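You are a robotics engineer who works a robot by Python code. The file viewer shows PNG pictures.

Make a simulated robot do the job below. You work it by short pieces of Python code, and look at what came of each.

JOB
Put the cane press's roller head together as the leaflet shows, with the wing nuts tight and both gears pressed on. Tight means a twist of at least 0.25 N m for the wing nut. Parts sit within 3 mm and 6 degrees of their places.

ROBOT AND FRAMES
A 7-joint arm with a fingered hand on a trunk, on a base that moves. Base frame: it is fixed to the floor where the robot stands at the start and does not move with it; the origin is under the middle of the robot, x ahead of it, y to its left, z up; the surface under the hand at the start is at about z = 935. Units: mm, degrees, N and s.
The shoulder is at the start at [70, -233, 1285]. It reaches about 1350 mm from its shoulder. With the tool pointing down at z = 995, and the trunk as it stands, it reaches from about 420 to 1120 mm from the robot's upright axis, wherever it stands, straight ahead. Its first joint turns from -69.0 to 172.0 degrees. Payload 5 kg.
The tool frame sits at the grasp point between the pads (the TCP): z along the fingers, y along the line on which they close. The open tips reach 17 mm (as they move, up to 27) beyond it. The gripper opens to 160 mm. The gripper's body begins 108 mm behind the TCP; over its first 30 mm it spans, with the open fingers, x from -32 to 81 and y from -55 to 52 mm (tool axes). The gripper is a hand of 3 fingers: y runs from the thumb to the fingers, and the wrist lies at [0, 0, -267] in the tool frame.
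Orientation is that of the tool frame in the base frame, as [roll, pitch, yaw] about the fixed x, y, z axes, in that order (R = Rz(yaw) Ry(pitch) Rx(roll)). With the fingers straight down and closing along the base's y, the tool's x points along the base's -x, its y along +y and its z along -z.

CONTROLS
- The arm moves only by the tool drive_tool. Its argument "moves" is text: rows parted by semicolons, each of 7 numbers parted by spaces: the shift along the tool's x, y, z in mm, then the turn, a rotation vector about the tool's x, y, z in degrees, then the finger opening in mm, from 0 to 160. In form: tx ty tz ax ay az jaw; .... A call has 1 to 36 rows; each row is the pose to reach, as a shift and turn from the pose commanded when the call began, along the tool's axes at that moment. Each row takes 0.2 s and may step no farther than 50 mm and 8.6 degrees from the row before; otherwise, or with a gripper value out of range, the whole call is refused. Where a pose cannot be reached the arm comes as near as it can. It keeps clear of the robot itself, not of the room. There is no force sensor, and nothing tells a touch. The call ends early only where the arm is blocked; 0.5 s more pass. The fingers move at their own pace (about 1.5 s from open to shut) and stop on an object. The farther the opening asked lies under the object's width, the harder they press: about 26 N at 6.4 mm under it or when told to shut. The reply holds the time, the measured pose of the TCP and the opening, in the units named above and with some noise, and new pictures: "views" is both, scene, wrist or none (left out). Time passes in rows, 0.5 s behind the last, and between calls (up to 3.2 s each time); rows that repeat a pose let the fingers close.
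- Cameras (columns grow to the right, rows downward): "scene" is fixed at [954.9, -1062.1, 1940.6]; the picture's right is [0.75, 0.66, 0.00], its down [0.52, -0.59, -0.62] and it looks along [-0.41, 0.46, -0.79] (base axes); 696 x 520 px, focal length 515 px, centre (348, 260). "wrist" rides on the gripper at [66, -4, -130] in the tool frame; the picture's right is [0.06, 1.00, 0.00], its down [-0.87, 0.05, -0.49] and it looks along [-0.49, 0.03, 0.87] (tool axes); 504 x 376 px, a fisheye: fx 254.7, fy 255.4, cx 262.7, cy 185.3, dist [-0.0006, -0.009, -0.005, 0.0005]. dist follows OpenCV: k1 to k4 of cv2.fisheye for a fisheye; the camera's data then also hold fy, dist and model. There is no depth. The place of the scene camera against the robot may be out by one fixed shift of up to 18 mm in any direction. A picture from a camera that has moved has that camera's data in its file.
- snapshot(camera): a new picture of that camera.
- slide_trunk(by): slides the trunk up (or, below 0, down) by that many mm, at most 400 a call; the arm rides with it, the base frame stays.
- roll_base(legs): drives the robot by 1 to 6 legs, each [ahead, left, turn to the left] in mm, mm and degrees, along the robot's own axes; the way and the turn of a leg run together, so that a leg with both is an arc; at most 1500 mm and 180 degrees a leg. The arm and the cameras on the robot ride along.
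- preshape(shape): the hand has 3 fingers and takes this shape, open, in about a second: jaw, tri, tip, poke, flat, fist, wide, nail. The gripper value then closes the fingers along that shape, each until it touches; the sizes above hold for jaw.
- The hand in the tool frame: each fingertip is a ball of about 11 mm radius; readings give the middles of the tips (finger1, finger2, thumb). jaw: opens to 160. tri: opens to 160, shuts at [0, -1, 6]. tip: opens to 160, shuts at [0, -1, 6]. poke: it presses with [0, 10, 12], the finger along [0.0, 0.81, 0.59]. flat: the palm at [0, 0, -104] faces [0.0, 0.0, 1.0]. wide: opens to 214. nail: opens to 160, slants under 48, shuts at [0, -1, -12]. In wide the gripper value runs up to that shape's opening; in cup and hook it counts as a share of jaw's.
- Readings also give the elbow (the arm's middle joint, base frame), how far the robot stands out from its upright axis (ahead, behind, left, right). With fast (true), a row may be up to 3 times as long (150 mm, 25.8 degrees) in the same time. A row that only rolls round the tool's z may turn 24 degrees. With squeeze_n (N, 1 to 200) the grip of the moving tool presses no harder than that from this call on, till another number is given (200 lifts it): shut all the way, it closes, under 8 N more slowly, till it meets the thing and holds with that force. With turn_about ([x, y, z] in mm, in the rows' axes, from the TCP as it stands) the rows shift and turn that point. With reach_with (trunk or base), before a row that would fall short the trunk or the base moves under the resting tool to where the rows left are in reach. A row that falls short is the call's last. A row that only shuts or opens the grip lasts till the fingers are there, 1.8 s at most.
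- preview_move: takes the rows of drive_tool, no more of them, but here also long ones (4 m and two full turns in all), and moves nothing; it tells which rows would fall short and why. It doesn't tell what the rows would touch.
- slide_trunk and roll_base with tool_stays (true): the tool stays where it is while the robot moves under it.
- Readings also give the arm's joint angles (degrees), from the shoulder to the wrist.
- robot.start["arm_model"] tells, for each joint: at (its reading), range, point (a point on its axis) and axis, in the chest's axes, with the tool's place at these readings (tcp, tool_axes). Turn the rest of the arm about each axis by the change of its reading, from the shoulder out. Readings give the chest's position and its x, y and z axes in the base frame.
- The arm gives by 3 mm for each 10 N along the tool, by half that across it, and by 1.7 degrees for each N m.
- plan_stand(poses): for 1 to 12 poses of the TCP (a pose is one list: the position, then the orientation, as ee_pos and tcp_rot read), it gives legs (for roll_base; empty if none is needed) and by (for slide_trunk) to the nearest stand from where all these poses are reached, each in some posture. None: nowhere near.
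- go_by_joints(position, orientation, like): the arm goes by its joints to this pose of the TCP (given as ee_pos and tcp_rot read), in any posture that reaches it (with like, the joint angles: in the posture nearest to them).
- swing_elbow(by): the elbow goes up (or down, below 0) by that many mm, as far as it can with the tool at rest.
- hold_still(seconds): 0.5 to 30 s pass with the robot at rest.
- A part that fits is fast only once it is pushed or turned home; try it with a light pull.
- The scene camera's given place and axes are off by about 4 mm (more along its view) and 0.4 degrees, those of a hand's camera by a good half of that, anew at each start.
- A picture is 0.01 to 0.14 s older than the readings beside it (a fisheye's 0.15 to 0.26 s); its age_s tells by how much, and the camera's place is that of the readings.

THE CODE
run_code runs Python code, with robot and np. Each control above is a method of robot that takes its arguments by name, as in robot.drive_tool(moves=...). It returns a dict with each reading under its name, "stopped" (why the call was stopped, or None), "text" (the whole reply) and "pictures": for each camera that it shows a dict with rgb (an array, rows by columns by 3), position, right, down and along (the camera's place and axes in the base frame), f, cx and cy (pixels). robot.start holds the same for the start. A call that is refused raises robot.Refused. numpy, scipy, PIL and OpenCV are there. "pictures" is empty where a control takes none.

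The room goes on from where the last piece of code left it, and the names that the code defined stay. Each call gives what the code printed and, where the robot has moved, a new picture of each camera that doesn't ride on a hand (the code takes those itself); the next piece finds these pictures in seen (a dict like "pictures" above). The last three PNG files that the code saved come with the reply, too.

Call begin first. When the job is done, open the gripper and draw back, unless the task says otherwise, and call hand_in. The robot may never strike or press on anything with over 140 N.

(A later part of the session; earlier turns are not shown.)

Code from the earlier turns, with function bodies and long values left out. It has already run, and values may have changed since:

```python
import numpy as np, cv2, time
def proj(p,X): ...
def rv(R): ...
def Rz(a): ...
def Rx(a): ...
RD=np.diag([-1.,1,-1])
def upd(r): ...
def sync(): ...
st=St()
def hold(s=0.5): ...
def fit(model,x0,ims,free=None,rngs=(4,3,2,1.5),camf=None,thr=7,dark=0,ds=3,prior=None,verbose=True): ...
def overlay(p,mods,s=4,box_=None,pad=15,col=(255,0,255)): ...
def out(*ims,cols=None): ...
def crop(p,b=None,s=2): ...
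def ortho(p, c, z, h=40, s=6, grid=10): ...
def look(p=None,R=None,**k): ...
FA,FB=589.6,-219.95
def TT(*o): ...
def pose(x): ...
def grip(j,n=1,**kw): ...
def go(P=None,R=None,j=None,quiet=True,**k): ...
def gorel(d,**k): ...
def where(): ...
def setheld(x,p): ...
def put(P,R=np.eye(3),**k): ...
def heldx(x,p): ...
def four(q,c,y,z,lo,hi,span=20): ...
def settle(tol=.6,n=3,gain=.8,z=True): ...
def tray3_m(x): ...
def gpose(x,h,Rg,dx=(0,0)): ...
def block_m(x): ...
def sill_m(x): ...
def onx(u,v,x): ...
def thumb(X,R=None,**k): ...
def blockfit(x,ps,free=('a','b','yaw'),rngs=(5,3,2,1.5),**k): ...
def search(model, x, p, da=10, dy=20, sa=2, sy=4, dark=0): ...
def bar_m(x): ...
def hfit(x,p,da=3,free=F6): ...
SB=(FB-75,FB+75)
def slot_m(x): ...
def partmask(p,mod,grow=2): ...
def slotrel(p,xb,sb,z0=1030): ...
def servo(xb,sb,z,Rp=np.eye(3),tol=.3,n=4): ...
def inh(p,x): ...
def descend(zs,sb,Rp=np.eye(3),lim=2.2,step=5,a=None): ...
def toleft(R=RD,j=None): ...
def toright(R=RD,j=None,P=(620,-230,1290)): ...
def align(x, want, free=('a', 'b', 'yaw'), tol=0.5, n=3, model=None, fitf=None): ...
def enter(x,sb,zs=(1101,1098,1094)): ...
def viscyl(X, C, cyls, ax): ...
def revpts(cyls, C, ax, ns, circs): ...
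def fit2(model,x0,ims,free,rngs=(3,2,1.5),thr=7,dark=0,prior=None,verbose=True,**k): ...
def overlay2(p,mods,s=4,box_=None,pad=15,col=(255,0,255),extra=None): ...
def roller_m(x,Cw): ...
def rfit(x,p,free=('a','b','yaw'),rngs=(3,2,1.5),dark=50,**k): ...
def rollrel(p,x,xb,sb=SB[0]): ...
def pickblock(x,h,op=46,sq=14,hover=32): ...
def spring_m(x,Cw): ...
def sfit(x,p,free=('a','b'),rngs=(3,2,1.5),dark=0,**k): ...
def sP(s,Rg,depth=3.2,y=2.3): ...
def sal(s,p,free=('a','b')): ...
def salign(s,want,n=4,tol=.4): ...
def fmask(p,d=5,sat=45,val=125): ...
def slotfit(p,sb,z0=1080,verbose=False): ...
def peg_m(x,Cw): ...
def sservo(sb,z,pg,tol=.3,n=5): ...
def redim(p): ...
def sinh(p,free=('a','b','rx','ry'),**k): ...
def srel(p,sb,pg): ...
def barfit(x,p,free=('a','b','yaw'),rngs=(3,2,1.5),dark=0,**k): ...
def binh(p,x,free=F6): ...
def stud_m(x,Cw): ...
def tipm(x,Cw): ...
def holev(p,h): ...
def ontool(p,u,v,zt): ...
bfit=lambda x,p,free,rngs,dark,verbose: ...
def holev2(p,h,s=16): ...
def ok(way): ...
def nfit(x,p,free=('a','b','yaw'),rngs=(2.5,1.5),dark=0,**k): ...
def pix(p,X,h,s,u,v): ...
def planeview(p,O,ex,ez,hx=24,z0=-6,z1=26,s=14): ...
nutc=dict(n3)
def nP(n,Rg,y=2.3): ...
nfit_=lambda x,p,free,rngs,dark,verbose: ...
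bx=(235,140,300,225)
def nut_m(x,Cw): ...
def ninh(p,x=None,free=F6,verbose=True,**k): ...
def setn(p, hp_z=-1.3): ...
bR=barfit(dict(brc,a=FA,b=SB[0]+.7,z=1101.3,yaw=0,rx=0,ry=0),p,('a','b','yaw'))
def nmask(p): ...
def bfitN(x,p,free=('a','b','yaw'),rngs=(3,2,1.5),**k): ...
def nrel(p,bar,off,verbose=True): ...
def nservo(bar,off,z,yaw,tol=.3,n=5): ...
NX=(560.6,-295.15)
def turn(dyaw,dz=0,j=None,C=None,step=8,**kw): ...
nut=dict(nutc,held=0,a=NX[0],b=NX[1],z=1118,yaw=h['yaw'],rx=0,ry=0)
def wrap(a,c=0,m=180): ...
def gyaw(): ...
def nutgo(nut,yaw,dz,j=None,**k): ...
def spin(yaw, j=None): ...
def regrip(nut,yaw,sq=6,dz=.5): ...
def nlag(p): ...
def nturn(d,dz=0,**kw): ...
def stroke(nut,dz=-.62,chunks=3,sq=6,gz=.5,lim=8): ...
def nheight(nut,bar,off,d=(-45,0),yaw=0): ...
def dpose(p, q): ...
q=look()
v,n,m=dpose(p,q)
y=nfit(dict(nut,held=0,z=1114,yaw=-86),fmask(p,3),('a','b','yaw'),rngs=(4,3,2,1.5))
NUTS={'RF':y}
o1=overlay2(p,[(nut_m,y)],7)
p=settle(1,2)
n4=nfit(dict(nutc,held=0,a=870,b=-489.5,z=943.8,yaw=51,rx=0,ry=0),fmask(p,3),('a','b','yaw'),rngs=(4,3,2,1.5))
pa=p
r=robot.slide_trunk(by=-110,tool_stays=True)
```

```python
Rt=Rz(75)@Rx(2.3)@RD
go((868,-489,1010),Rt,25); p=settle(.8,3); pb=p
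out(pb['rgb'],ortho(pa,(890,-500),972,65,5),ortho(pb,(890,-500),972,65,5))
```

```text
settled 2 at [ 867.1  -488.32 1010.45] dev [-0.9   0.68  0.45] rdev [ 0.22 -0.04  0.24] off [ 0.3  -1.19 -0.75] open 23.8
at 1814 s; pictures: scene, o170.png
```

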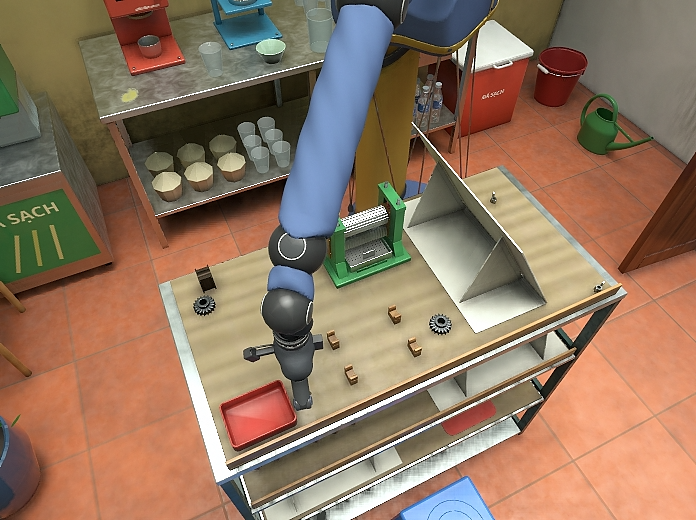

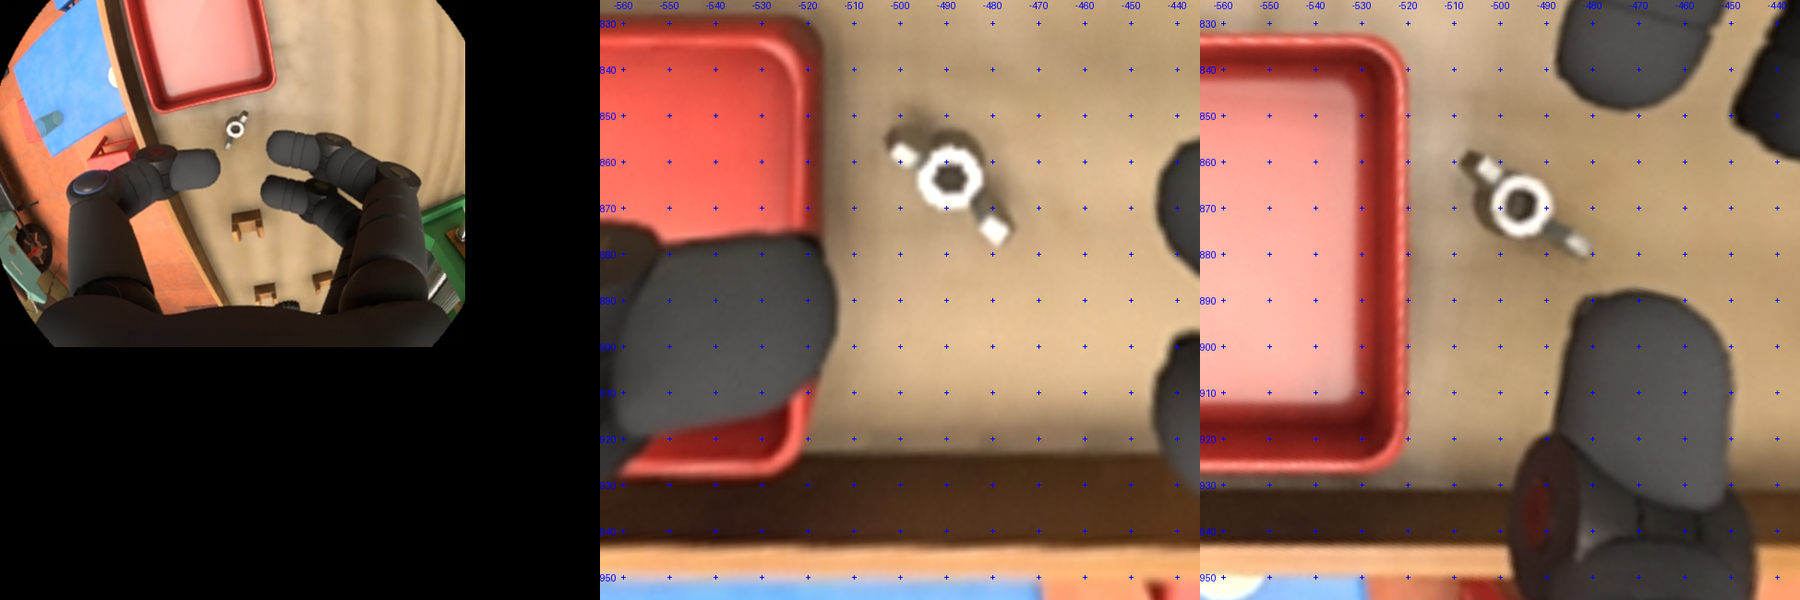

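```python
Rt=Rz(79)@Rx(2.3)@RD; y=nfit(n4,fmask(p,3),('a','b')); P=nP(y,Rt,.5)
go(P+[0,0,32],Rt,26,step=15); p,y=align(y,(0,-.8),free=('a','b'),fitf=nfit_); pa=p
for dz in (20,10,4,1,-.5):
    go(P+[0,0,dz],step=6); p=where()
    if dz>=10: y=nfit(y,fmask(p,3),('a','b'),verbose=False); tt,tR=p['T']; v=tR.T@(pose(y)[1]-tt); print('  ',v); st.off[:2]-=.6*(tR@[v[0],v[1]-.5+.04*dz,0])[:2]
    if p['T'][0][2]-st.gp[2]>1.8+(dz>3): break
y=nfit(y,fmask(p,3),('a','b','yaw')); tt,tR=p['T']; print(tR.T@(pose(y)[1]-tt))
out(pa['rgb'],p['rgb'],overlay2(p,[(nut_m,y)],7))
```

```text
{'a': 870.49, 'b': -489.22} n 112 med 0.17
part in tool [ 0.66 -0.54 30.95] dz 0.76
part in tool [ 0.36 -0.47 31.15] dz 0.96
at [ 871.53 -489.75  963.05] dev [ 0.55 -0.43  1.07] rdev [-0.03 -0.02  0.12] open 25.5 q [-59, 111, -34, 46, 7, 56, -24]
   [ 0.29 -0.02 19.27]
at [ 870.7  -490.58  953.06] dev [-0.28 -1.27  1.08] rdev [-0.01 -0.01  0.11] open 25.5 q [-61, 111, -33, 46, 7, 56, -24]
   [ 0.15 -0.47  9.25]
at [ 871.67 -489.94  947.37] dev [ 0.68 -0.63  1.39] rdev [ 0.   -0.05  0.12] open 25.5 q [-63, 110, -31, 45, 7, 56, -24]
at [ 870.45 -489.44  944.23] dev [-0.53 -0.13  1.25] rdev [-0.06 -0.03  0.13] open 25.5 q [-63, 110, -31, 45, 7, 56, -24]
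at [ 870.74 -489.5   943.67] dev [-0.24 -0.18  2.19] rdev [-0.08 -0.12  0.12] open 25.8 q [-63, 110, -30, 45, 7, 56, -25]
{'a': 870.16, 'b': -489.34, 'yaw': 50.59} n 113 med 0.18
[-0.05  0.6  -0.1 ]
at 1822 s; pictures: scene, o171.png
```

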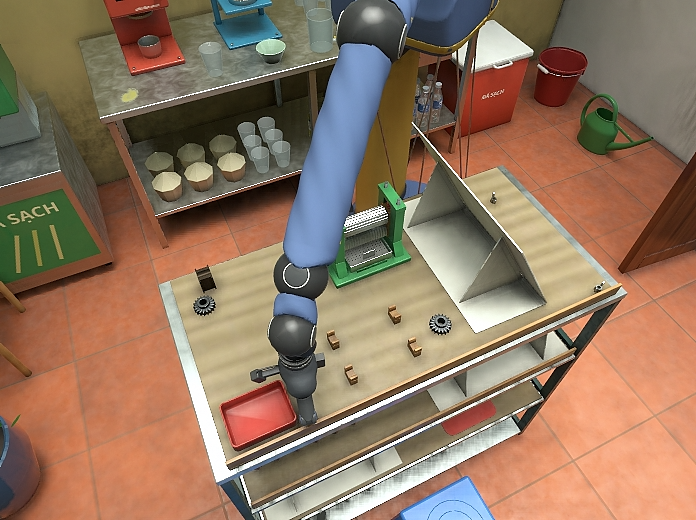

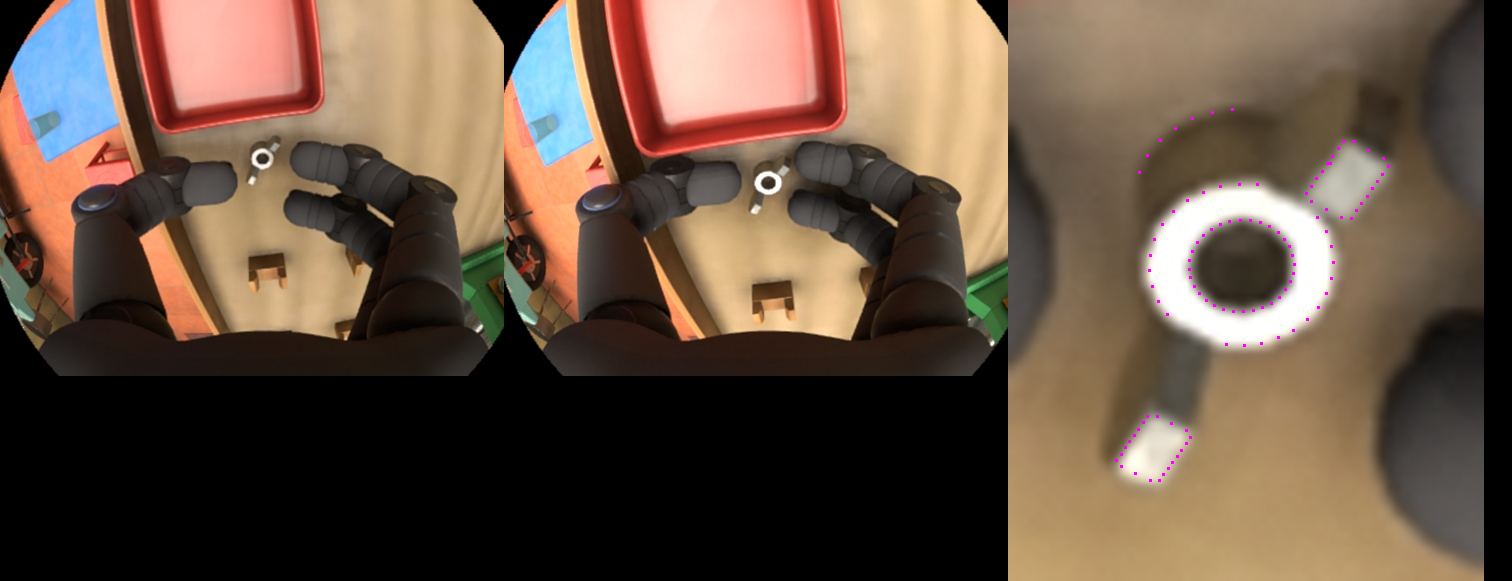

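```python
ims=[]
for j in (19,14,10):
    grip(j,squeeze_n=4); p=look(); ims.append(crop(p,bx,4))
out(*ims)
```

```text
open 19.2 tips [[15.1, 19.6, -12.5], [-14.9, 21.1, -12.9], [0.1, -20.7, -14.1]]
open 15.1 tips [[15.1, 17.2, -11.4], [-15.1, 16.9, -12.0], [-0.1, -17.9, -13.6]]
open 11.4 tips [[14.7, 16.0, -11.4], [-15.1, 14.9, -11.7], [-0.6, -15.6, -13.4]]
at 1827 s; pictures: scene, o172.png
```

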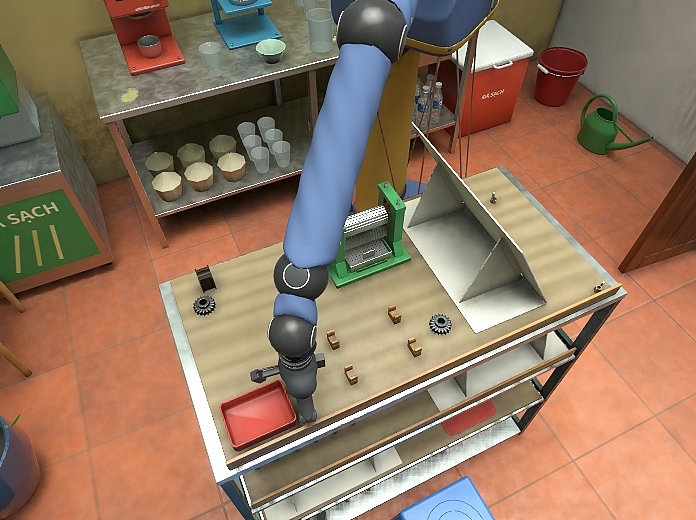

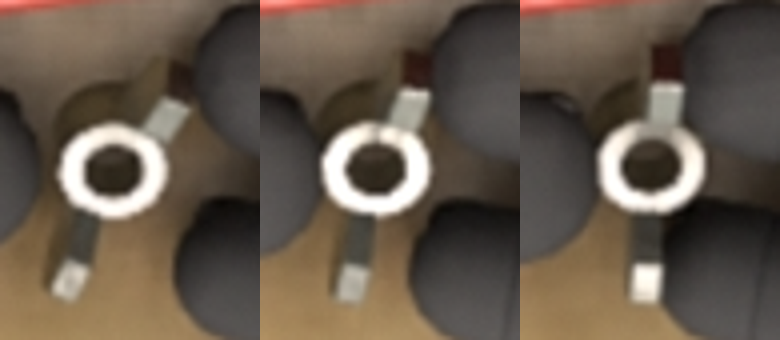

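```python
def ntest(n=2):
    grip(0,squeeze_n=5); hold(1); p1=where(); tt,tR=p1['T']
    st.hR=Rx(2)@RD; st.hp=np.array([.5,1.5,tt[2]-943.8]); print('hp z',st.hp[2])
    h=ninh(p1,free=('a','b','yaw','rx')); setheld(h,p1); gorel((0,0,6),step=3); ims=[crop(p1,bx,4)]
    for i in range(n+1):
        p=look(); h=ninh(p,free=('a','b','yaw','rx')); ims.append(crop(p,bx,4))
        if i<n: hold(4)
    setheld(h,p); return p,h,ims
gorel((0,0,-.5))
p,h,ims=ntest(); out(*ims,overlay2(p,[(nut_m,h)],4))
```

```text
open 9.2 tips [[15.8, 14.0, -12.7], [-15.1, 14.9, -11.7], [0.2, -15.2, -13.5]]
at [ 871.19 -489.68  942.56] dev [ 0.21 -0.37  1.58] rdev [-0.03 -0.13  0.11] open 7.8 q [-60, 110, -29, 46, -1, 56, -31]
hp z -1.2441003071960495
   in tool [ 1.87  2.45 -1.21] rot [ 0.86 -0.04  1.25] open 7.8 | pose {'a': 868.48, 'b': -491.06, 'z': 943.86, 'yaw': 77.86, 'rx': 1.3, 'ry': 0.0}
held at [ 1.87  2.45 -1.21] [ 179.14    0.05 -178.75]
   in tool [ 1.9   2.62 -1.2 ] rot [-0.83 -0.06  1.4 ] open 7.1 | pose {'a': 867.15, 'b': -491.12, 'z': 949.08, 'yaw': 77.66, 'rx': 3.08, 'ry': -0.02}
   in tool [ 1.99  2.53 -1.2 ] rot [ 1.41 -0.05  1.95] open 7.1 | pose {'a': 867.31, 'b': -491.19, 'z': 949.08, 'yaw': 77.12, 'rx': 0.84, 'ry': -0.02}
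   in tool [ 2.02  2.51 -1.21] rot [ 0.6  -0.04  1.35] open 7.2 | pose {'a': 867.33, 'b': -491.22, 'z': 949.08, 'yaw': 77.72, 'rx': 1.65, 'ry': -0.02}
held at [ 2.02  2.51 -1.21] [ 179.4     0.05 -178.65]
at 1840 s; pictures: scene, o173.png
```

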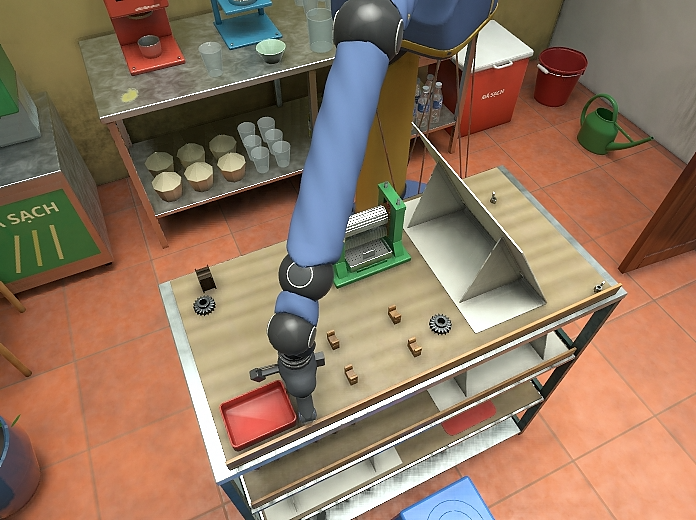

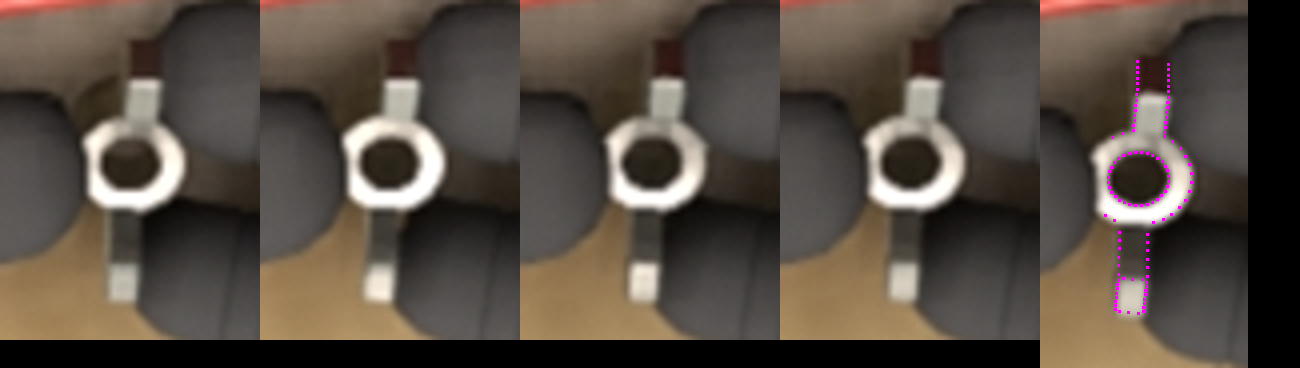

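```python
def hull(q,P_):
    uv=proj(q,np.array(P_,float)); m=q['mask'].astype(np.uint8); cv2.fillConvexPoly(m,cv2.convexHull(uv.astype(np.int32)),1); q['mask']=m>0
NP=np.array([[x,y,z] for x in(-19.5,19.5) for y in(-3,3) for z in(4,19.5)]+[[9*np.cos(a),9*np.sin(a),z] for a in np.arange(0,6.3,.5) for z in (0,11)])
def nmask(p,held=True):
    q=fmask(p)
    for h in ([heldx(nutc,p)] if held else [])+list(NUTS.values()):
        R,t=pose(h); hull(q,NP@R.T+t)
    return q
def studviews(bar,s,yaw):
    # s=+1 rear stud, -1 front stud
    res=[];ims=[];X=np.array([FA+30*s,bar['b']])
    for d,z in (((-s*35,0),1152),((-s*68,0),1152),((-s*10,(-38 if bar['b']>-200 else 38)),1160)):
        put((*(X+d),z),Rz(yaw),step=20); p=look()
        b=bfitN(bar,p,('a','b','yaw','z'),verbose=False)
        t=fit2(stud_m,dict(a=b['a'],b=b['b'],yaw=0,d=30,r=4,rt=3.2,zt=b['z']+25.3,z0=b['z']+12,ss=(s,)),[p],('a','b'),rngs=(3,2.5,1.5),verbose=False)
        r=[t['a']+30*s-b['a'],t['b']-b['b'],b['a'],b['b'],b['z'],b['yaw']]; res.append(r); print('stud-bar, bar',np.round(r,2))
        ims+=[overlay(p,[bar_m(b)],4),overlay2(p,[(stud_m,t)],12,pad=10)]
    return np.array(res),ims
gorel((0,3,40),step=10); put((850,-470,1100),Rz(90),step=30); put((720,-350,1170),Rz(150),step=30); put((640,-300,1170),Rz(180),step=30)
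print(st.r['joint angles']); p=settle(1,2); h=ninh(p,free=('a','b','yaw','rx'))
res,ims=studviews(bR,1,180); out(*ims)
```

```text
[-25.1, 147.4, -75.7, 108.9, 19.6, 31.4, -126.5]
settled 1 at [ 639.37 -297.77 1168.43] dev [ 1.45 -0.22 -0.33] rdev [-0.03 -0.17  0.05] off [-2.58 -2.19  1.09] open 7.1
   in tool [ 2.16  2.43 -1.21] rot [-1.65 -0.05  0.68] open 7.1 | pose {'a': 641.58, 'b': -300.14, 'z': 1169.67, 'yaw': -179.29, 'rx': 2.29, 'ry': 0.17}
stud-bar, bar [  28.46   -0.12  590.71 -294.16 1100.61   -0.18]
stud-bar, bar [  28.95   -1.15  589.23 -294.52 1104.12   -0.33]
stud-bar, bar [  29.14   -1.07  590.67 -294.22 1104.8    -0.15]
at 1854 s; pictures: scene, o174.png
```

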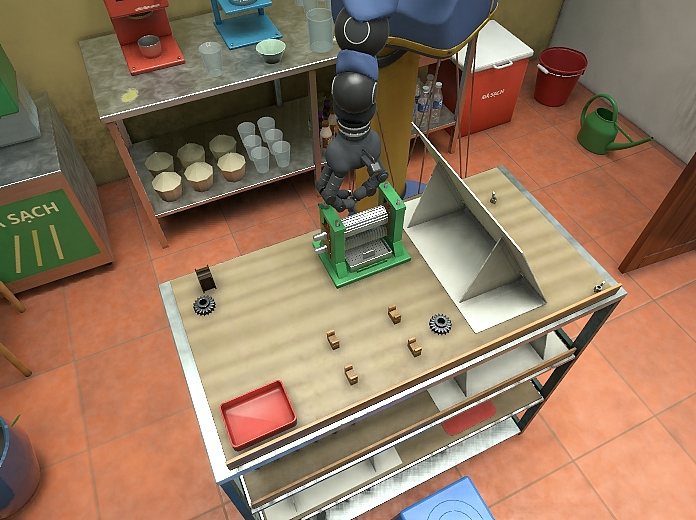

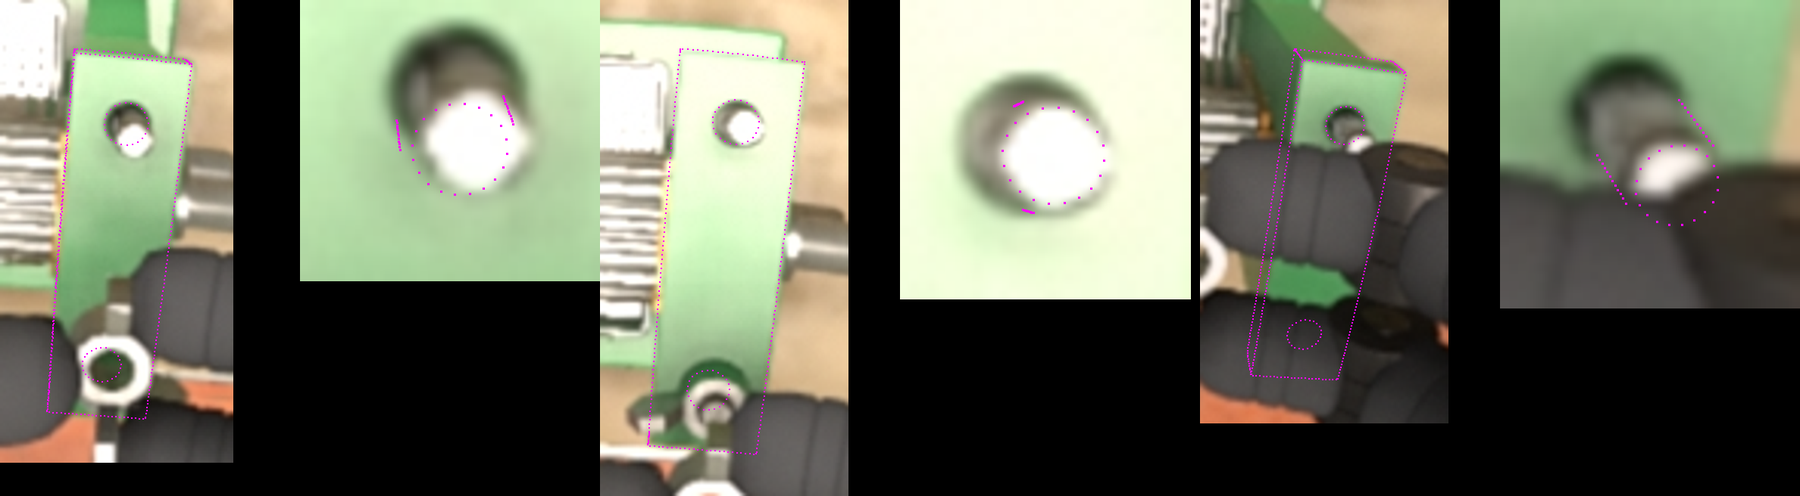

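```python
put((FA+31,SB[0],1165),Rz(180),step=20); print(st.r['joint angles'],st.r['elbow'])
r=robot.swing_elbow(by=-60); upd(r); print(r['joint angles'],r['elbow'],r['ee_pos']); p=where(); h=ninh(p,free=('a','b','yaw','rx'))
```

```text
[-12.7, 144.7, -71.4, 111.2, 1.5, 30.7, -134.0] [334.7, -220.1, 1854.1]
[15.3, 135.4, -64.5, 110.3, -37.1, 27.1, -148.2] [156.7, -312.3, 1797.1] [449.7, -515.7, 1161.5]
at [ 619.66 -291.32 1161.02] dev [ 1.14  1.18 -2.74] rdev [ 0.04 -0.09  0.04] open 6.2 q [15, 135, -64, 110, -37, 27, -148]
   in tool [ 2.08  2.68 -1.2 ] rot [-0.2  -0.04  0.44] open 6.2 | pose {'a': 621.81, 'b': -293.94, 'z': 1162.26, 'yaw': -179.06, 'rx': 0.76, 'ry': 0.09}
at 1858 s; pictures: scene
```

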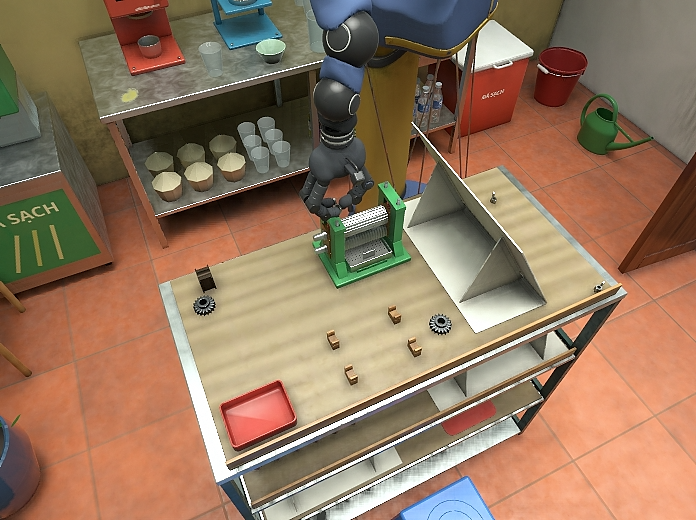

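```python
def nstart(bar,off,yaw):
    global NX
    NX=(bar['a']+off[0],bar['b']+off[1])
    put((*NX,1145),Rz(yaw),step=15); p=settle(.7,3); h=ninh(p,free=('a','b','yaw','rx'),prior=dict(rx=1)); setheld(h,p)
    p,h,b=nservo(bar,off,1132,yaw,tol=.35); ims=[overlay(p,[bar_m(b)],3)]; st.off[2]+=.5*(h['z']-1132)
    for z in (1129.5,1127.5,1125.5,1123.5,1121.5,1120,1118.5):
        put((*NX,z),Rz(yaw),step=3); p=look(); d,h,b=nrel(p,bar,off); ims.append(crop(p,bx,3))
        if d[2]-z>2.0: print('contact'); break
        if z>1125: st.off[:2]+=.4*d[:2]
    return p,ims
bR.update(a=590.8,b=-294.2,yaw=0); offRB=(29.25,-1.15)
p,ims=nstart(bR,offRB,180); out(*ims)
```

```text
settled 2 at [ 618.5  -293.44 1142.58] dev [ 0.53 -0.53 -1.19] rdev [ 0.02 -0.09  0.04] off [-0.65 -1.74 -0.19] open 6.2
   in tool [ 2.17  2.73 -1.2 ] rot [-0.28 -0.05  1.3 ] open 6.2 | pose {'a': 620.74, 'b': -296.1, 'z': 1143.81, 'yaw': -179.91, 'rx': 0.85, 'ry': 0.09}
held at [ 2.17  2.73 -1.2 ] [-179.72    0.05 -178.7 ]
rel [  -2.01   -0.77 1131.01] nut -179.9 0.0 -0.2 bar 590.77 -294.64 dev [-2.04 -1.18 -0.97] [0.1  0.19 0.08] open 6.2
rel [  -0.36    0.16 1131.47] nut -179.8 -0.0 -0.2 bar 590.89 -294.7 dev [-0.26 -0.32 -0.51] [0.08 0.21 0.1 ] open 6.2
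rel [   0.08   -0.01 1130.72] nut -179.8 0.0 -0.2 bar 590.31 -294.32 dev [-0.35 -0.1  -1.27] [0.08 0.2  0.11] open 6.2
rel [   0.76   -0.2  1129.73] nut -179.7 0.2 -0.1 bar 591.2 -294.54 dev [ 1.16 -0.5   0.23] [0.04 0.12 0.09] open 6.2
rel [   0.27   -0.03 1127.74] nut -180.3 -0.1 -0.1 bar 591.14 -295.15 dev [ 0.67 -0.97  0.25] [-0.    0.13  0.1 ] open 6.1
rel [   0.25   -0.12 1125.08] nut -180.6 1.1 -0.1 bar 591.53 -294.03 dev [ 0.95  0.23 -0.42] [0.03 0.12 0.1 ] open 5.5
rel [   1.2     0.11 1123.6 ] nut -180.5 -0.2 -0.2 bar 590.69 -295.01 dev [ 0.74 -0.82  0.11] [0.   0.16 0.11] open 5.7
rel [   0.85    0.23 1121.2 ] nut -180.6 0.0 -0.2 bar 590.72 -294.32 dev [ 0.2  -0.07 -0.28] [0.18 0.18 0.1 ] open 5.7
rel [   0.64    0.25 1120.86] nut -180.7 -0.1 -0.2 bar 590.7 -294.45 dev [ 0.08 -0.14  0.87] [0.07 0.18 0.11] open 5.8
rel [   0.15    0.18 1120.15] nut -181.2 -0.5 -0.1 bar 591.34 -295.43 dev [ 0.51 -1.49  1.66] [0.05 0.07 0.09] open 6.2
at 1872 s; pictures: scene, o175.png
```

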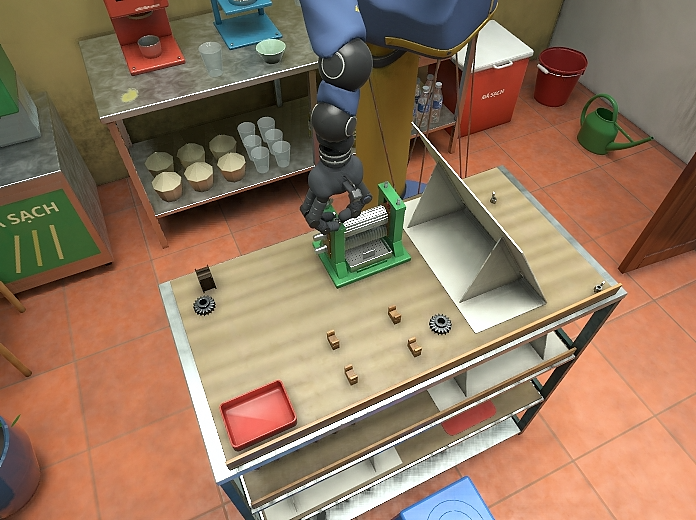

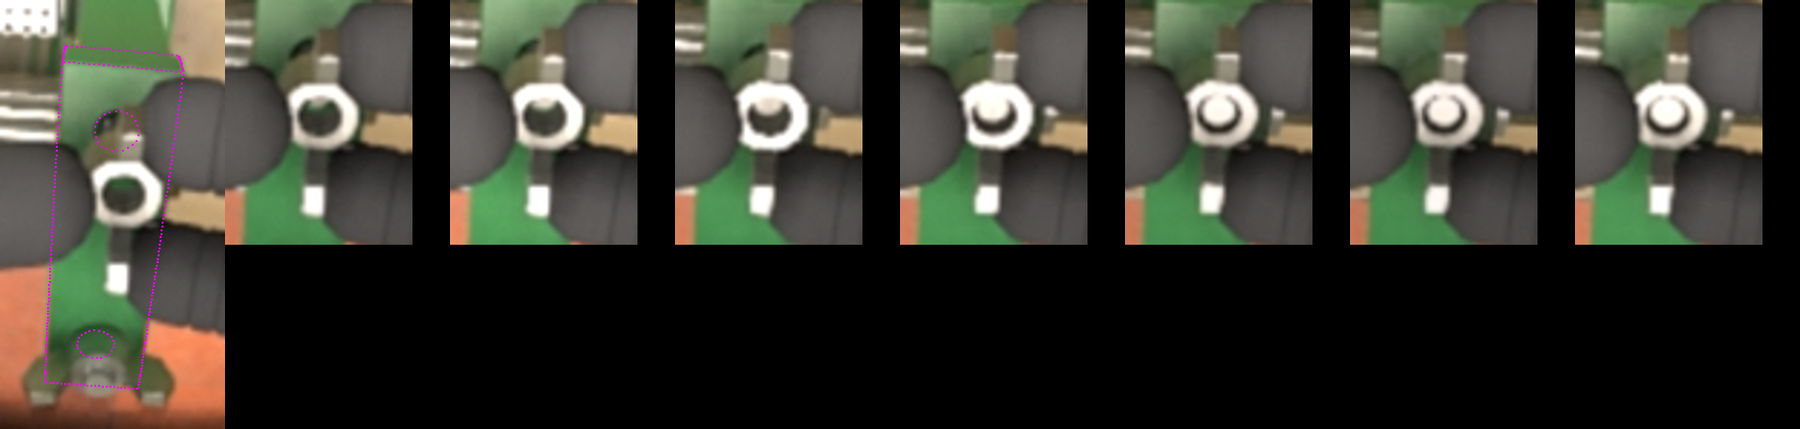

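```python
print(NX,gyaw(),st.jaw,st.r['joint angles'])
st.yaw=wrap(gyaw(),180,360); st.lag=0; st.nz=1120; nut=dict(nutc,held=0,a=NX[0],b=NX[1],z=1119.8,yaw=180,rx=0,ry=0); ims=[]
for k in range(4):
    p,y=nturn(-45,-.1); ims.append(crop(p,bx,4))
    if st.lag>9: break
out(p['rgb'],*ims)
```

```text
(620.05, -295.34999999999997) -178.7026778725091 0 [15.8, 132.0, -66.5, 109.6, -35.9, 24.9, -148.5]
 yaw 136 lag 0.1 rdev [-0.05 -0.01 -0.1 ] dev [ 0.41 -0.59  1.05] in [-0.5   2.51] open 6.6 q7 -106
 yaw 91 lag 0.3 rdev [-0.16  0.13  0.18] dev [-0.64 -0.58  0.74] in [2.48 2.46] open 6.6 q7 -63
 yaw 46 lag 0.7 rdev [0.02 0.18 0.09] dev [-1.67 -0.27  1.26] in [2.2  2.34] open 6.7 q7 -21
 yaw 1 lag 0.4 rdev [ 0.17 -0.01  0.2 ] dev [-1.19  1.25  1.83] in [1.97 2.66] open 6.6 q7 22
at 1880 s; pictures: scene, o176.png
```

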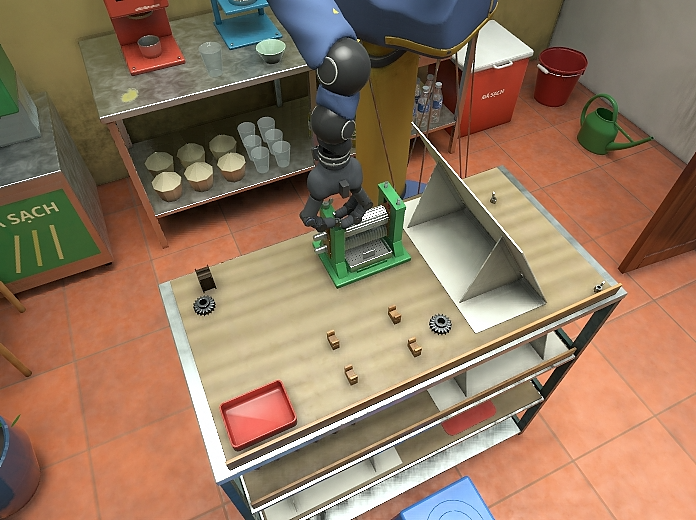

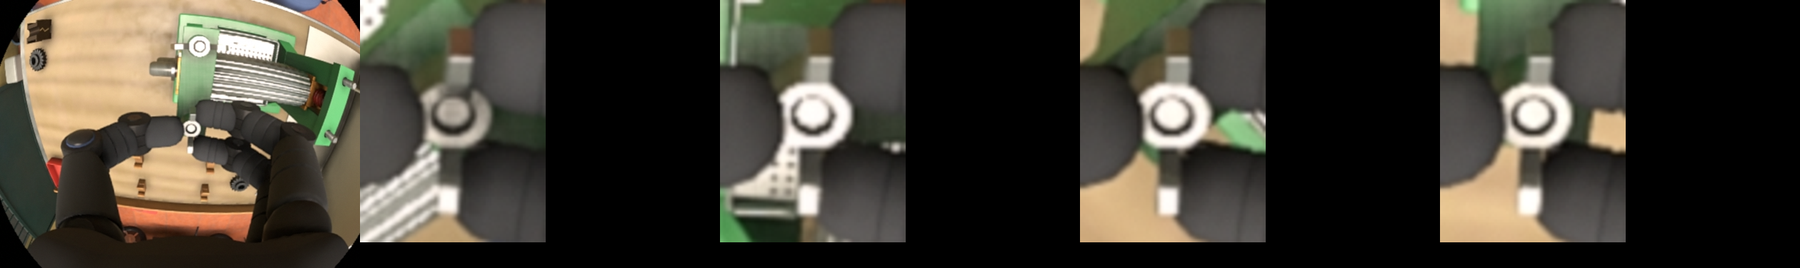

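```python
def stroke(nut,chunks=3,sq=6,gz=.5,lim=8,end=-3):
    yaw=wrap(st.yaw+st.lag,st.y0)
    grip(15); st.nz=nut['z']; regrip(nut,yaw,sq,gz); st.lag=0; ims=[]; tot=(st.y0-180+end)-st.yaw; dz=tot/360*1.25
    for k in range(chunks):
        p,y=nturn(tot/chunks,dz/chunks); nut['z']+=dz/chunks; st.nz=nut['z']; ims.append(crop(p,bx,3))
        if st.lag>lim: print('SEATED?'); return False,ims
    return True,ims
st.y0=180; nut['z']=1119.4; A=[]
for s in range(4):
    good,ims=stroke(nut); A.append(ims[-1])
    if not good: break
nut['yaw']=st.yaw+st.lag
grip(15); nutgo(nut,gyaw(),34,17,step=12); oR=st.offR.copy(); spin(0); st.offR=oR
go((nut['a']-45,nut['b'],1155),RD,40,step=20); q=look()
b=fit(bar_m,bR,[nmask(q,False)],('a','b'),rngs=(3,2,1.5),ds=1.2)
y=nfit(dict(nut,a=b['a']+offRB[0],b=b['b']+offRB[1]),fmask(q,3),('z','yaw'),rngs=(3,2,1.5)); st.lag=y['yaw']-st.yaw; print('expected',nut['z'])
out(*A,overlay2(q,[(nut_m,y)],8))
```

```text
open 14.6 tips [[15.0, 18.2, -10.5], [-14.9, 18.0, -12.0], [-0.3, -19.1, -13.6]]
over nut [ 0.2   1.24 18.98] dyaw -0.5
open 5.8 tips [[14.8, 12.0, -11.3], [-15.3, 12.0, -12.4], [-0.9, -16.4, -14.3]]
 yaw 120 lag 2.9 rdev [ 0.11 -0.07  0.14] dev [-0.46 -0.93  1.52] in [0.33 1.08] open 4.9 q7 -91
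 yaw 59 lag 2.8 rdev [0.1  0.16 0.12] dev [-1.66  0.39  0.06] in [0.75 0.88] open 5.0 q7 -32
 yaw -3 lag 2.9 rdev [-0.01 -0.01 -0.15] dev [-0.27  0.13  1.17] in [0.66 1.04] open 5.0 q7 27
open 13.5 tips [[15.4, 18.4, -10.4], [-14.8, 18.3, -12.2], [-0.5, -19.5, -12.8]]
over nut [-0.01  2.14 20.46] dyaw -0.7
open 4.7 tips [[14.9, 11.6, -10.9], [-15.6, 12.0, -12.5], [-0.1, -15.1, -13.6]]
 yaw 119 lag 4.1 rdev [-0.04  0.28 -0.1 ] dev [-0.64 -0.89  0.19] in [0.86 0.98] open 4.6 q7 -90
 yaw 58 lag 4.0 rdev [-0.06 -0.17 -0.08] dev [-0.29 -0.1   0.3 ] in [0.51 1.2 ] open 4.6 q7 -32
 yaw -3 lag 4.0 rdev [-0.28  0.18  0.03] dev [-0.41  0.23  0.34] in [0.94 1.46] open 4.7 q7 27
open 13.0 tips [[15.1, 18.6, -10.7], [-14.5, 18.3, -10.4], [0.2, -20.3, -13.2]]
over nut [-0.41  1.83 20.48] dyaw -0.1
open 5.6 tips [[14.5, 12.0, -12.0], [-15.2, 11.5, -11.9], [0.5, -16.4, -13.1]]
 yaw 120 lag 1.9 rdev [ 0.14 -0.06  0.1 ] dev [-0.34 -1.37 -0.74] in [0.59 0.94] open 4.9 q7 -91
 yaw 58 lag 1.5 rdev [ 0.01 -0.29  0.03] dev [-1.2  -0.42 -0.44] in [0.22 0.9 ] open 5.3 q7 -32
 yaw -3 lag 1.8 rdev [0.25 0.16 0.09] dev [-0.8   0.58 -0.75] in [0.58 0.69] open 5.3 q7 27
open 14.7 tips [[15.4, 18.6, -11.5], [-15.1, 17.9, -12.2], [0.0, -20.3, -13.4]]
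over nut [-0.42  1.39 20.39] dyaw -0.6
open 5.2 tips [[15.2, 12.0, -12.2], [-14.9, 12.8, -12.1], [0.2, -15.2, -14.4]]
 yaw 118 lag 3.0 rdev [ 0.31  0.02 -0.12] dev [-0.6  -1.04  0.3 ] in [0.53 1.11] open 4.4 q7 -89
 yaw 58 lag 2.6 rdev [0.09 0.09 0.22] dev [-1.33 -0.25  0.33] in [0.32 0.91] open 4.5 q7 -32
 yaw -3 lag 2.8 rdev [-0.08  0.06  0.07] dev [-0.97  0.45 -0.07] in [0.45 1.14] open 4.4 q7 27
open 14.2 tips [[15.4, 16.7, -10.9], [-15.8, 18.2, -11.7], [0.6, -20.5, -14.0]]
{'a': 591.42, 'b': -293.8} n 208 med 0.23
{'z': 1115.34, 'yaw': -0.7} n 129 med 0.35
expected 1116.853570581192
at 1950 s; pictures: scene, o177.png
```

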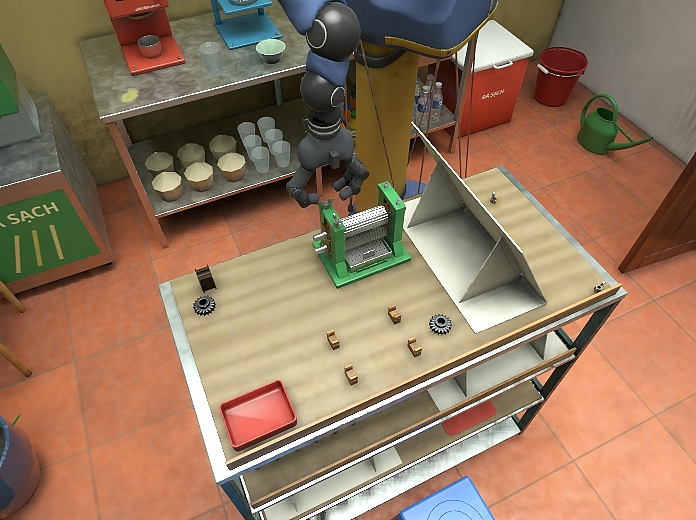

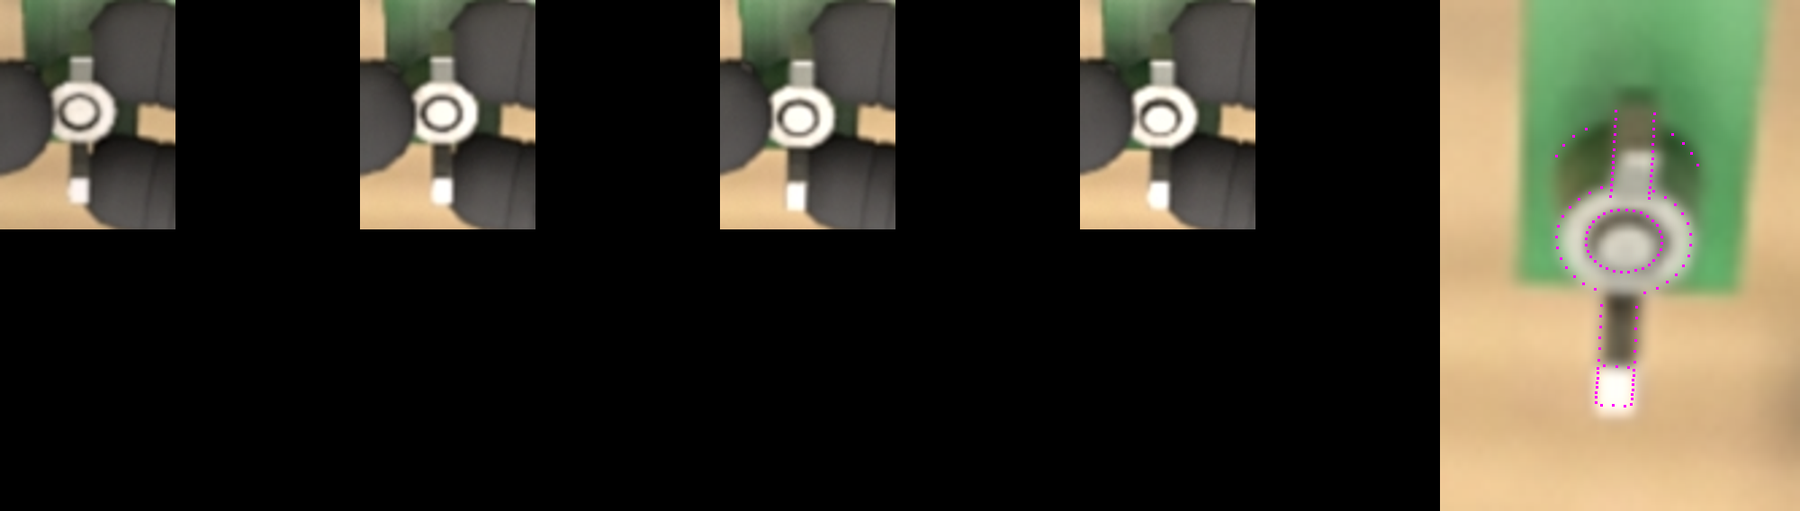

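```python
nut['z']=1116.2; A=[]
go((NX[0],NX[1],1152),j=17)
for s in range(4):
    good,ims=stroke(nut,chunks=6,gz=1.6,lim=7); A.append(ims[-1])
    if not good: break
print(nut['z']); p=look()
out(p['rgb'],*A)
```

```text
open 15.9 tips [[15.2, 17.8, -12.1], [-15.0, 17.9, -11.9], [-0.6, -18.6, -14.2]]
over nut [ 0.69  1.76 19.18] dyaw 0.0
open 6.1 tips [[14.7, 13.3, -12.3], [-15.7, 13.0, -11.6], [0.3, -14.6, -14.1]]
 yaw 149 lag 4.7 rdev [0.06 0.06 0.01] dev [ 1.21 -0.66 -0.23] in [-0.12  1.45] open 5.5 q7 -119
 yaw 119 lag 4.8 rdev [0.1  0.25 0.06] dev [ 0.1  -0.32  0.61] in [-0.53  1.54] open 5.1 q7 -90
 yaw 88 lag 5.0 rdev [-0.21 -0.09 -0.01] dev [-0.15 -0.67  0.37] in [-0.    1.82] open 5.1 q7 -61
 yaw 58 lag 5.0 rdev [ 0.02 -0.27  0.01] dev [-0.79 -0.49  0.93] in [-0.14  1.59] open 5.0 q7 -32
 yaw 27 lag 5.1 rdev [-0.07  0.2  -0.01] dev [-1.14 -0.56  0.68] in [-0.26  1.69] open 5.0 q7 -3
 yaw -3 lag 4.4 rdev [0.02 0.24 0.15] dev [-0.61 -0.29  0.77] in [-0.18  2.03] open 5.1 q7 26
open 15.0 tips [[14.7, 18.6, -10.6], [-15.0, 18.0, -12.6], [0.1, -18.9, -13.4]]
over nut [ 0.77  1.84 19.15] dyaw 0.0
open 5.3 tips [[14.8, 12.1, -12.3], [-14.9, 11.6, -11.6], [-0.5, -15.9, -12.8]]
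 yaw 151 lag 4.6 rdev [ 0.1   0.17 -0.1 ] dev [-0.2  -0.79  0.07] in [0.26 0.97] open 4.7 q7 -120
 yaw 120 lag 5.6 rdev [ 0.1  -0.04 -0.03] dev [-0.1  -0.84 -0.55] in [0.32 1.31] open 5.1 q7 -91
 yaw 89 lag 5.5 rdev [ 0.11 -0.16 -0.02] dev [ 0.03 -0.33  0.33] in [0.06 1.33] open 5.1 q7 -62
 yaw 58 lag 5.7 rdev [ 0.12 -0.28 -0.08] dev [-0.35 -0.45 -0.13] in [0.48 1.54] open 5.1 q7 -33
 yaw 28 lag 5.9 rdev [-0.07 -0.17 -0.03] dev [-0.72  0.47  0.9 ] in [-0.02  1.44] open 5.1 q7 -3
 yaw -3 lag 6.1 rdev [-0.21 -0.15 -0.14] dev [-0.46  0.19  1.23] in [0.08 1.5 ] open 5.3 q7 26
open 14.1 tips [[15.4, 16.8, -11.9], [-14.7, 18.0, -11.3], [0.6, -19.1, -12.6]]
over nut [ 0.04  1.61 20.01] dyaw -0.4
open 5.2 tips [[15.4, 11.8, -12.0], [-15.1, 11.9, -12.3], [-0.5, -15.5, -13.9]]
 yaw 152 lag 3.2 rdev [ 0.21 -0.21 -0.19] dev [ 0.18 -1.36  0.89] in [0.03 1.16] open 4.6 q7 -122
 yaw 121 lag 4.0 rdev [ 0.11 -0.24 -0.03] dev [-1.08 -0.59  0.48] in [0.04 0.94] open 4.6 q7 -93
 yaw 90 lag 3.3 rdev [-0.31 -0.05  0.16] dev [-1.11 -0.63  1.04] in [-0.01  0.89] open 4.3 q7 -63
 yaw 59 lag 3.9 rdev [-0.11 -0.21  0.13] dev [-0.66 -0.4   1.62] in [-0.38  0.93] open 4.2 q7 -33
 yaw 28 lag 3.2 rdev [-0.16  0.2  -0.12] dev [-0.86  0.55  1.69] in [-0.37  1.12] open 4.1 q7 -4
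 yaw -3 lag 3.2 rdev [-0.2   0.15  0.15] dev [-1.4   0.87  0.9 ] in [-0.05  1.27] open 3.9 q7 26
open 13.8 tips [[15.8, 18.2, -10.5], [-15.2, 18.0, -11.2], [0.0, -20.5, -12.7]]
over nut [ 0.64  1.23 19.09] dyaw -0.4
open 5.5 tips [[16.2, 13.3, -11.1], [-15.4, 13.8, -11.8], [-0.2, -15.4, -14.1]]
 yaw 150 lag -2.7 rdev [0.11 0.21 0.35] dev [-0.9   0.45  0.28] in [1.12 1.33] open 4.8 q7 -120
 yaw 119 lag -1.7 rdev [ 0.18 -0.18  0.37] dev [-0.33 -1.    0.68] in [0.29 0.78] open 5.2 q7 -91
 yaw 89 lag -2.8 rdev [ 0.31 -0.06  0.26] dev [-2.38 -1.61  1.18] in [0.51 1.35] open 6.6 q7 -62
 yaw 58 lag -0.5 rdev [-0.12 -0.13  0.42] dev [-1.92  2.2  -0.11] in [-1.72  1.11] open 7.6 q7 -33
 yaw 28 lag -0.5 rdev [-0.13  0.47  0.76] dev [-1.24  1.94 -0.5 ] in [-1.65  1.39] open 7.7 q7 -4
 yaw -3 lag -5.0 rdev [0.4  0.52 1.24] dev [ 0.28  0.93 -0.16] in [1.04 0.08] open 7.8 q7 25
1113.6446886057795
at 2031 s; pictures: scene, o178.png
```

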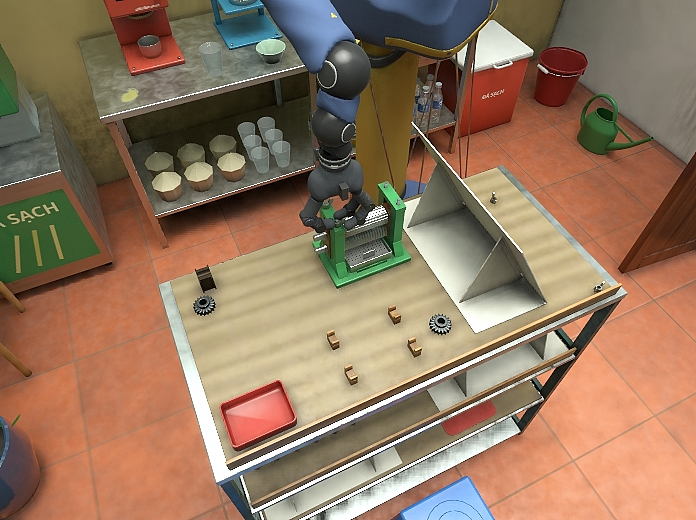

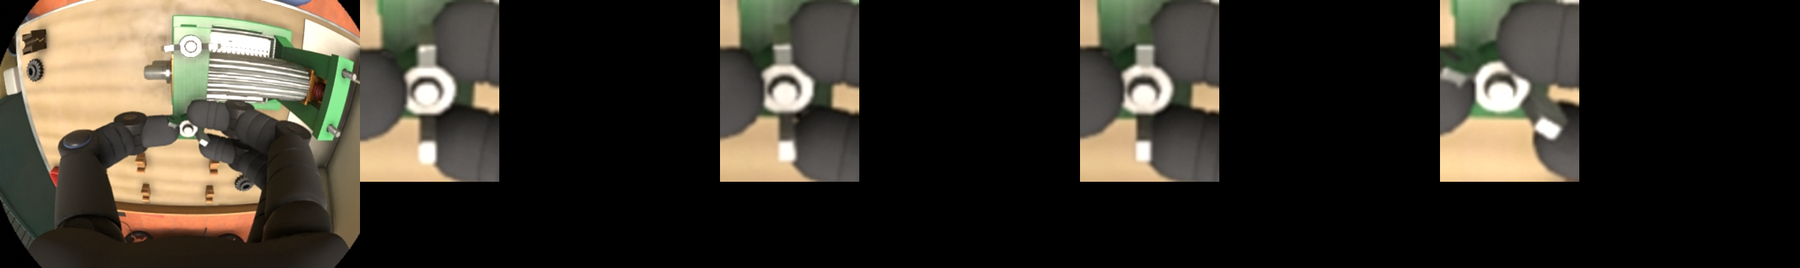

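```python
grip(30); q=look(); v,n,m=dpose(p,q); print('spring-back',v.round(2),n,round(m,2),'reading',rv(q['T'][1]@p['T'][1].T),'=> N m',round(-v[2]/1.7,2), 'rdev now',rv(q['T'][1]@st.gR.T))
bx2=(215,130,315,230)
out(crop(p,bx2,5),crop(q,bx2,5),q['rgb'])
```

```text
open 30.7 tips [[14.6, 25.9, -11.7], [-14.6, 25.8, -12.6], [-0.6, -27.5, -12.7]]
spring-back [-0.29 -0.63 -1.17 -3.61  1.33 -1.08] 65 0.28 reading [-0.24 -0.63 -1.15] => N m 0.69 rdev now [ 0.22 -0.02  0.01]
at 2033 s; pictures: scene, o179.png
```

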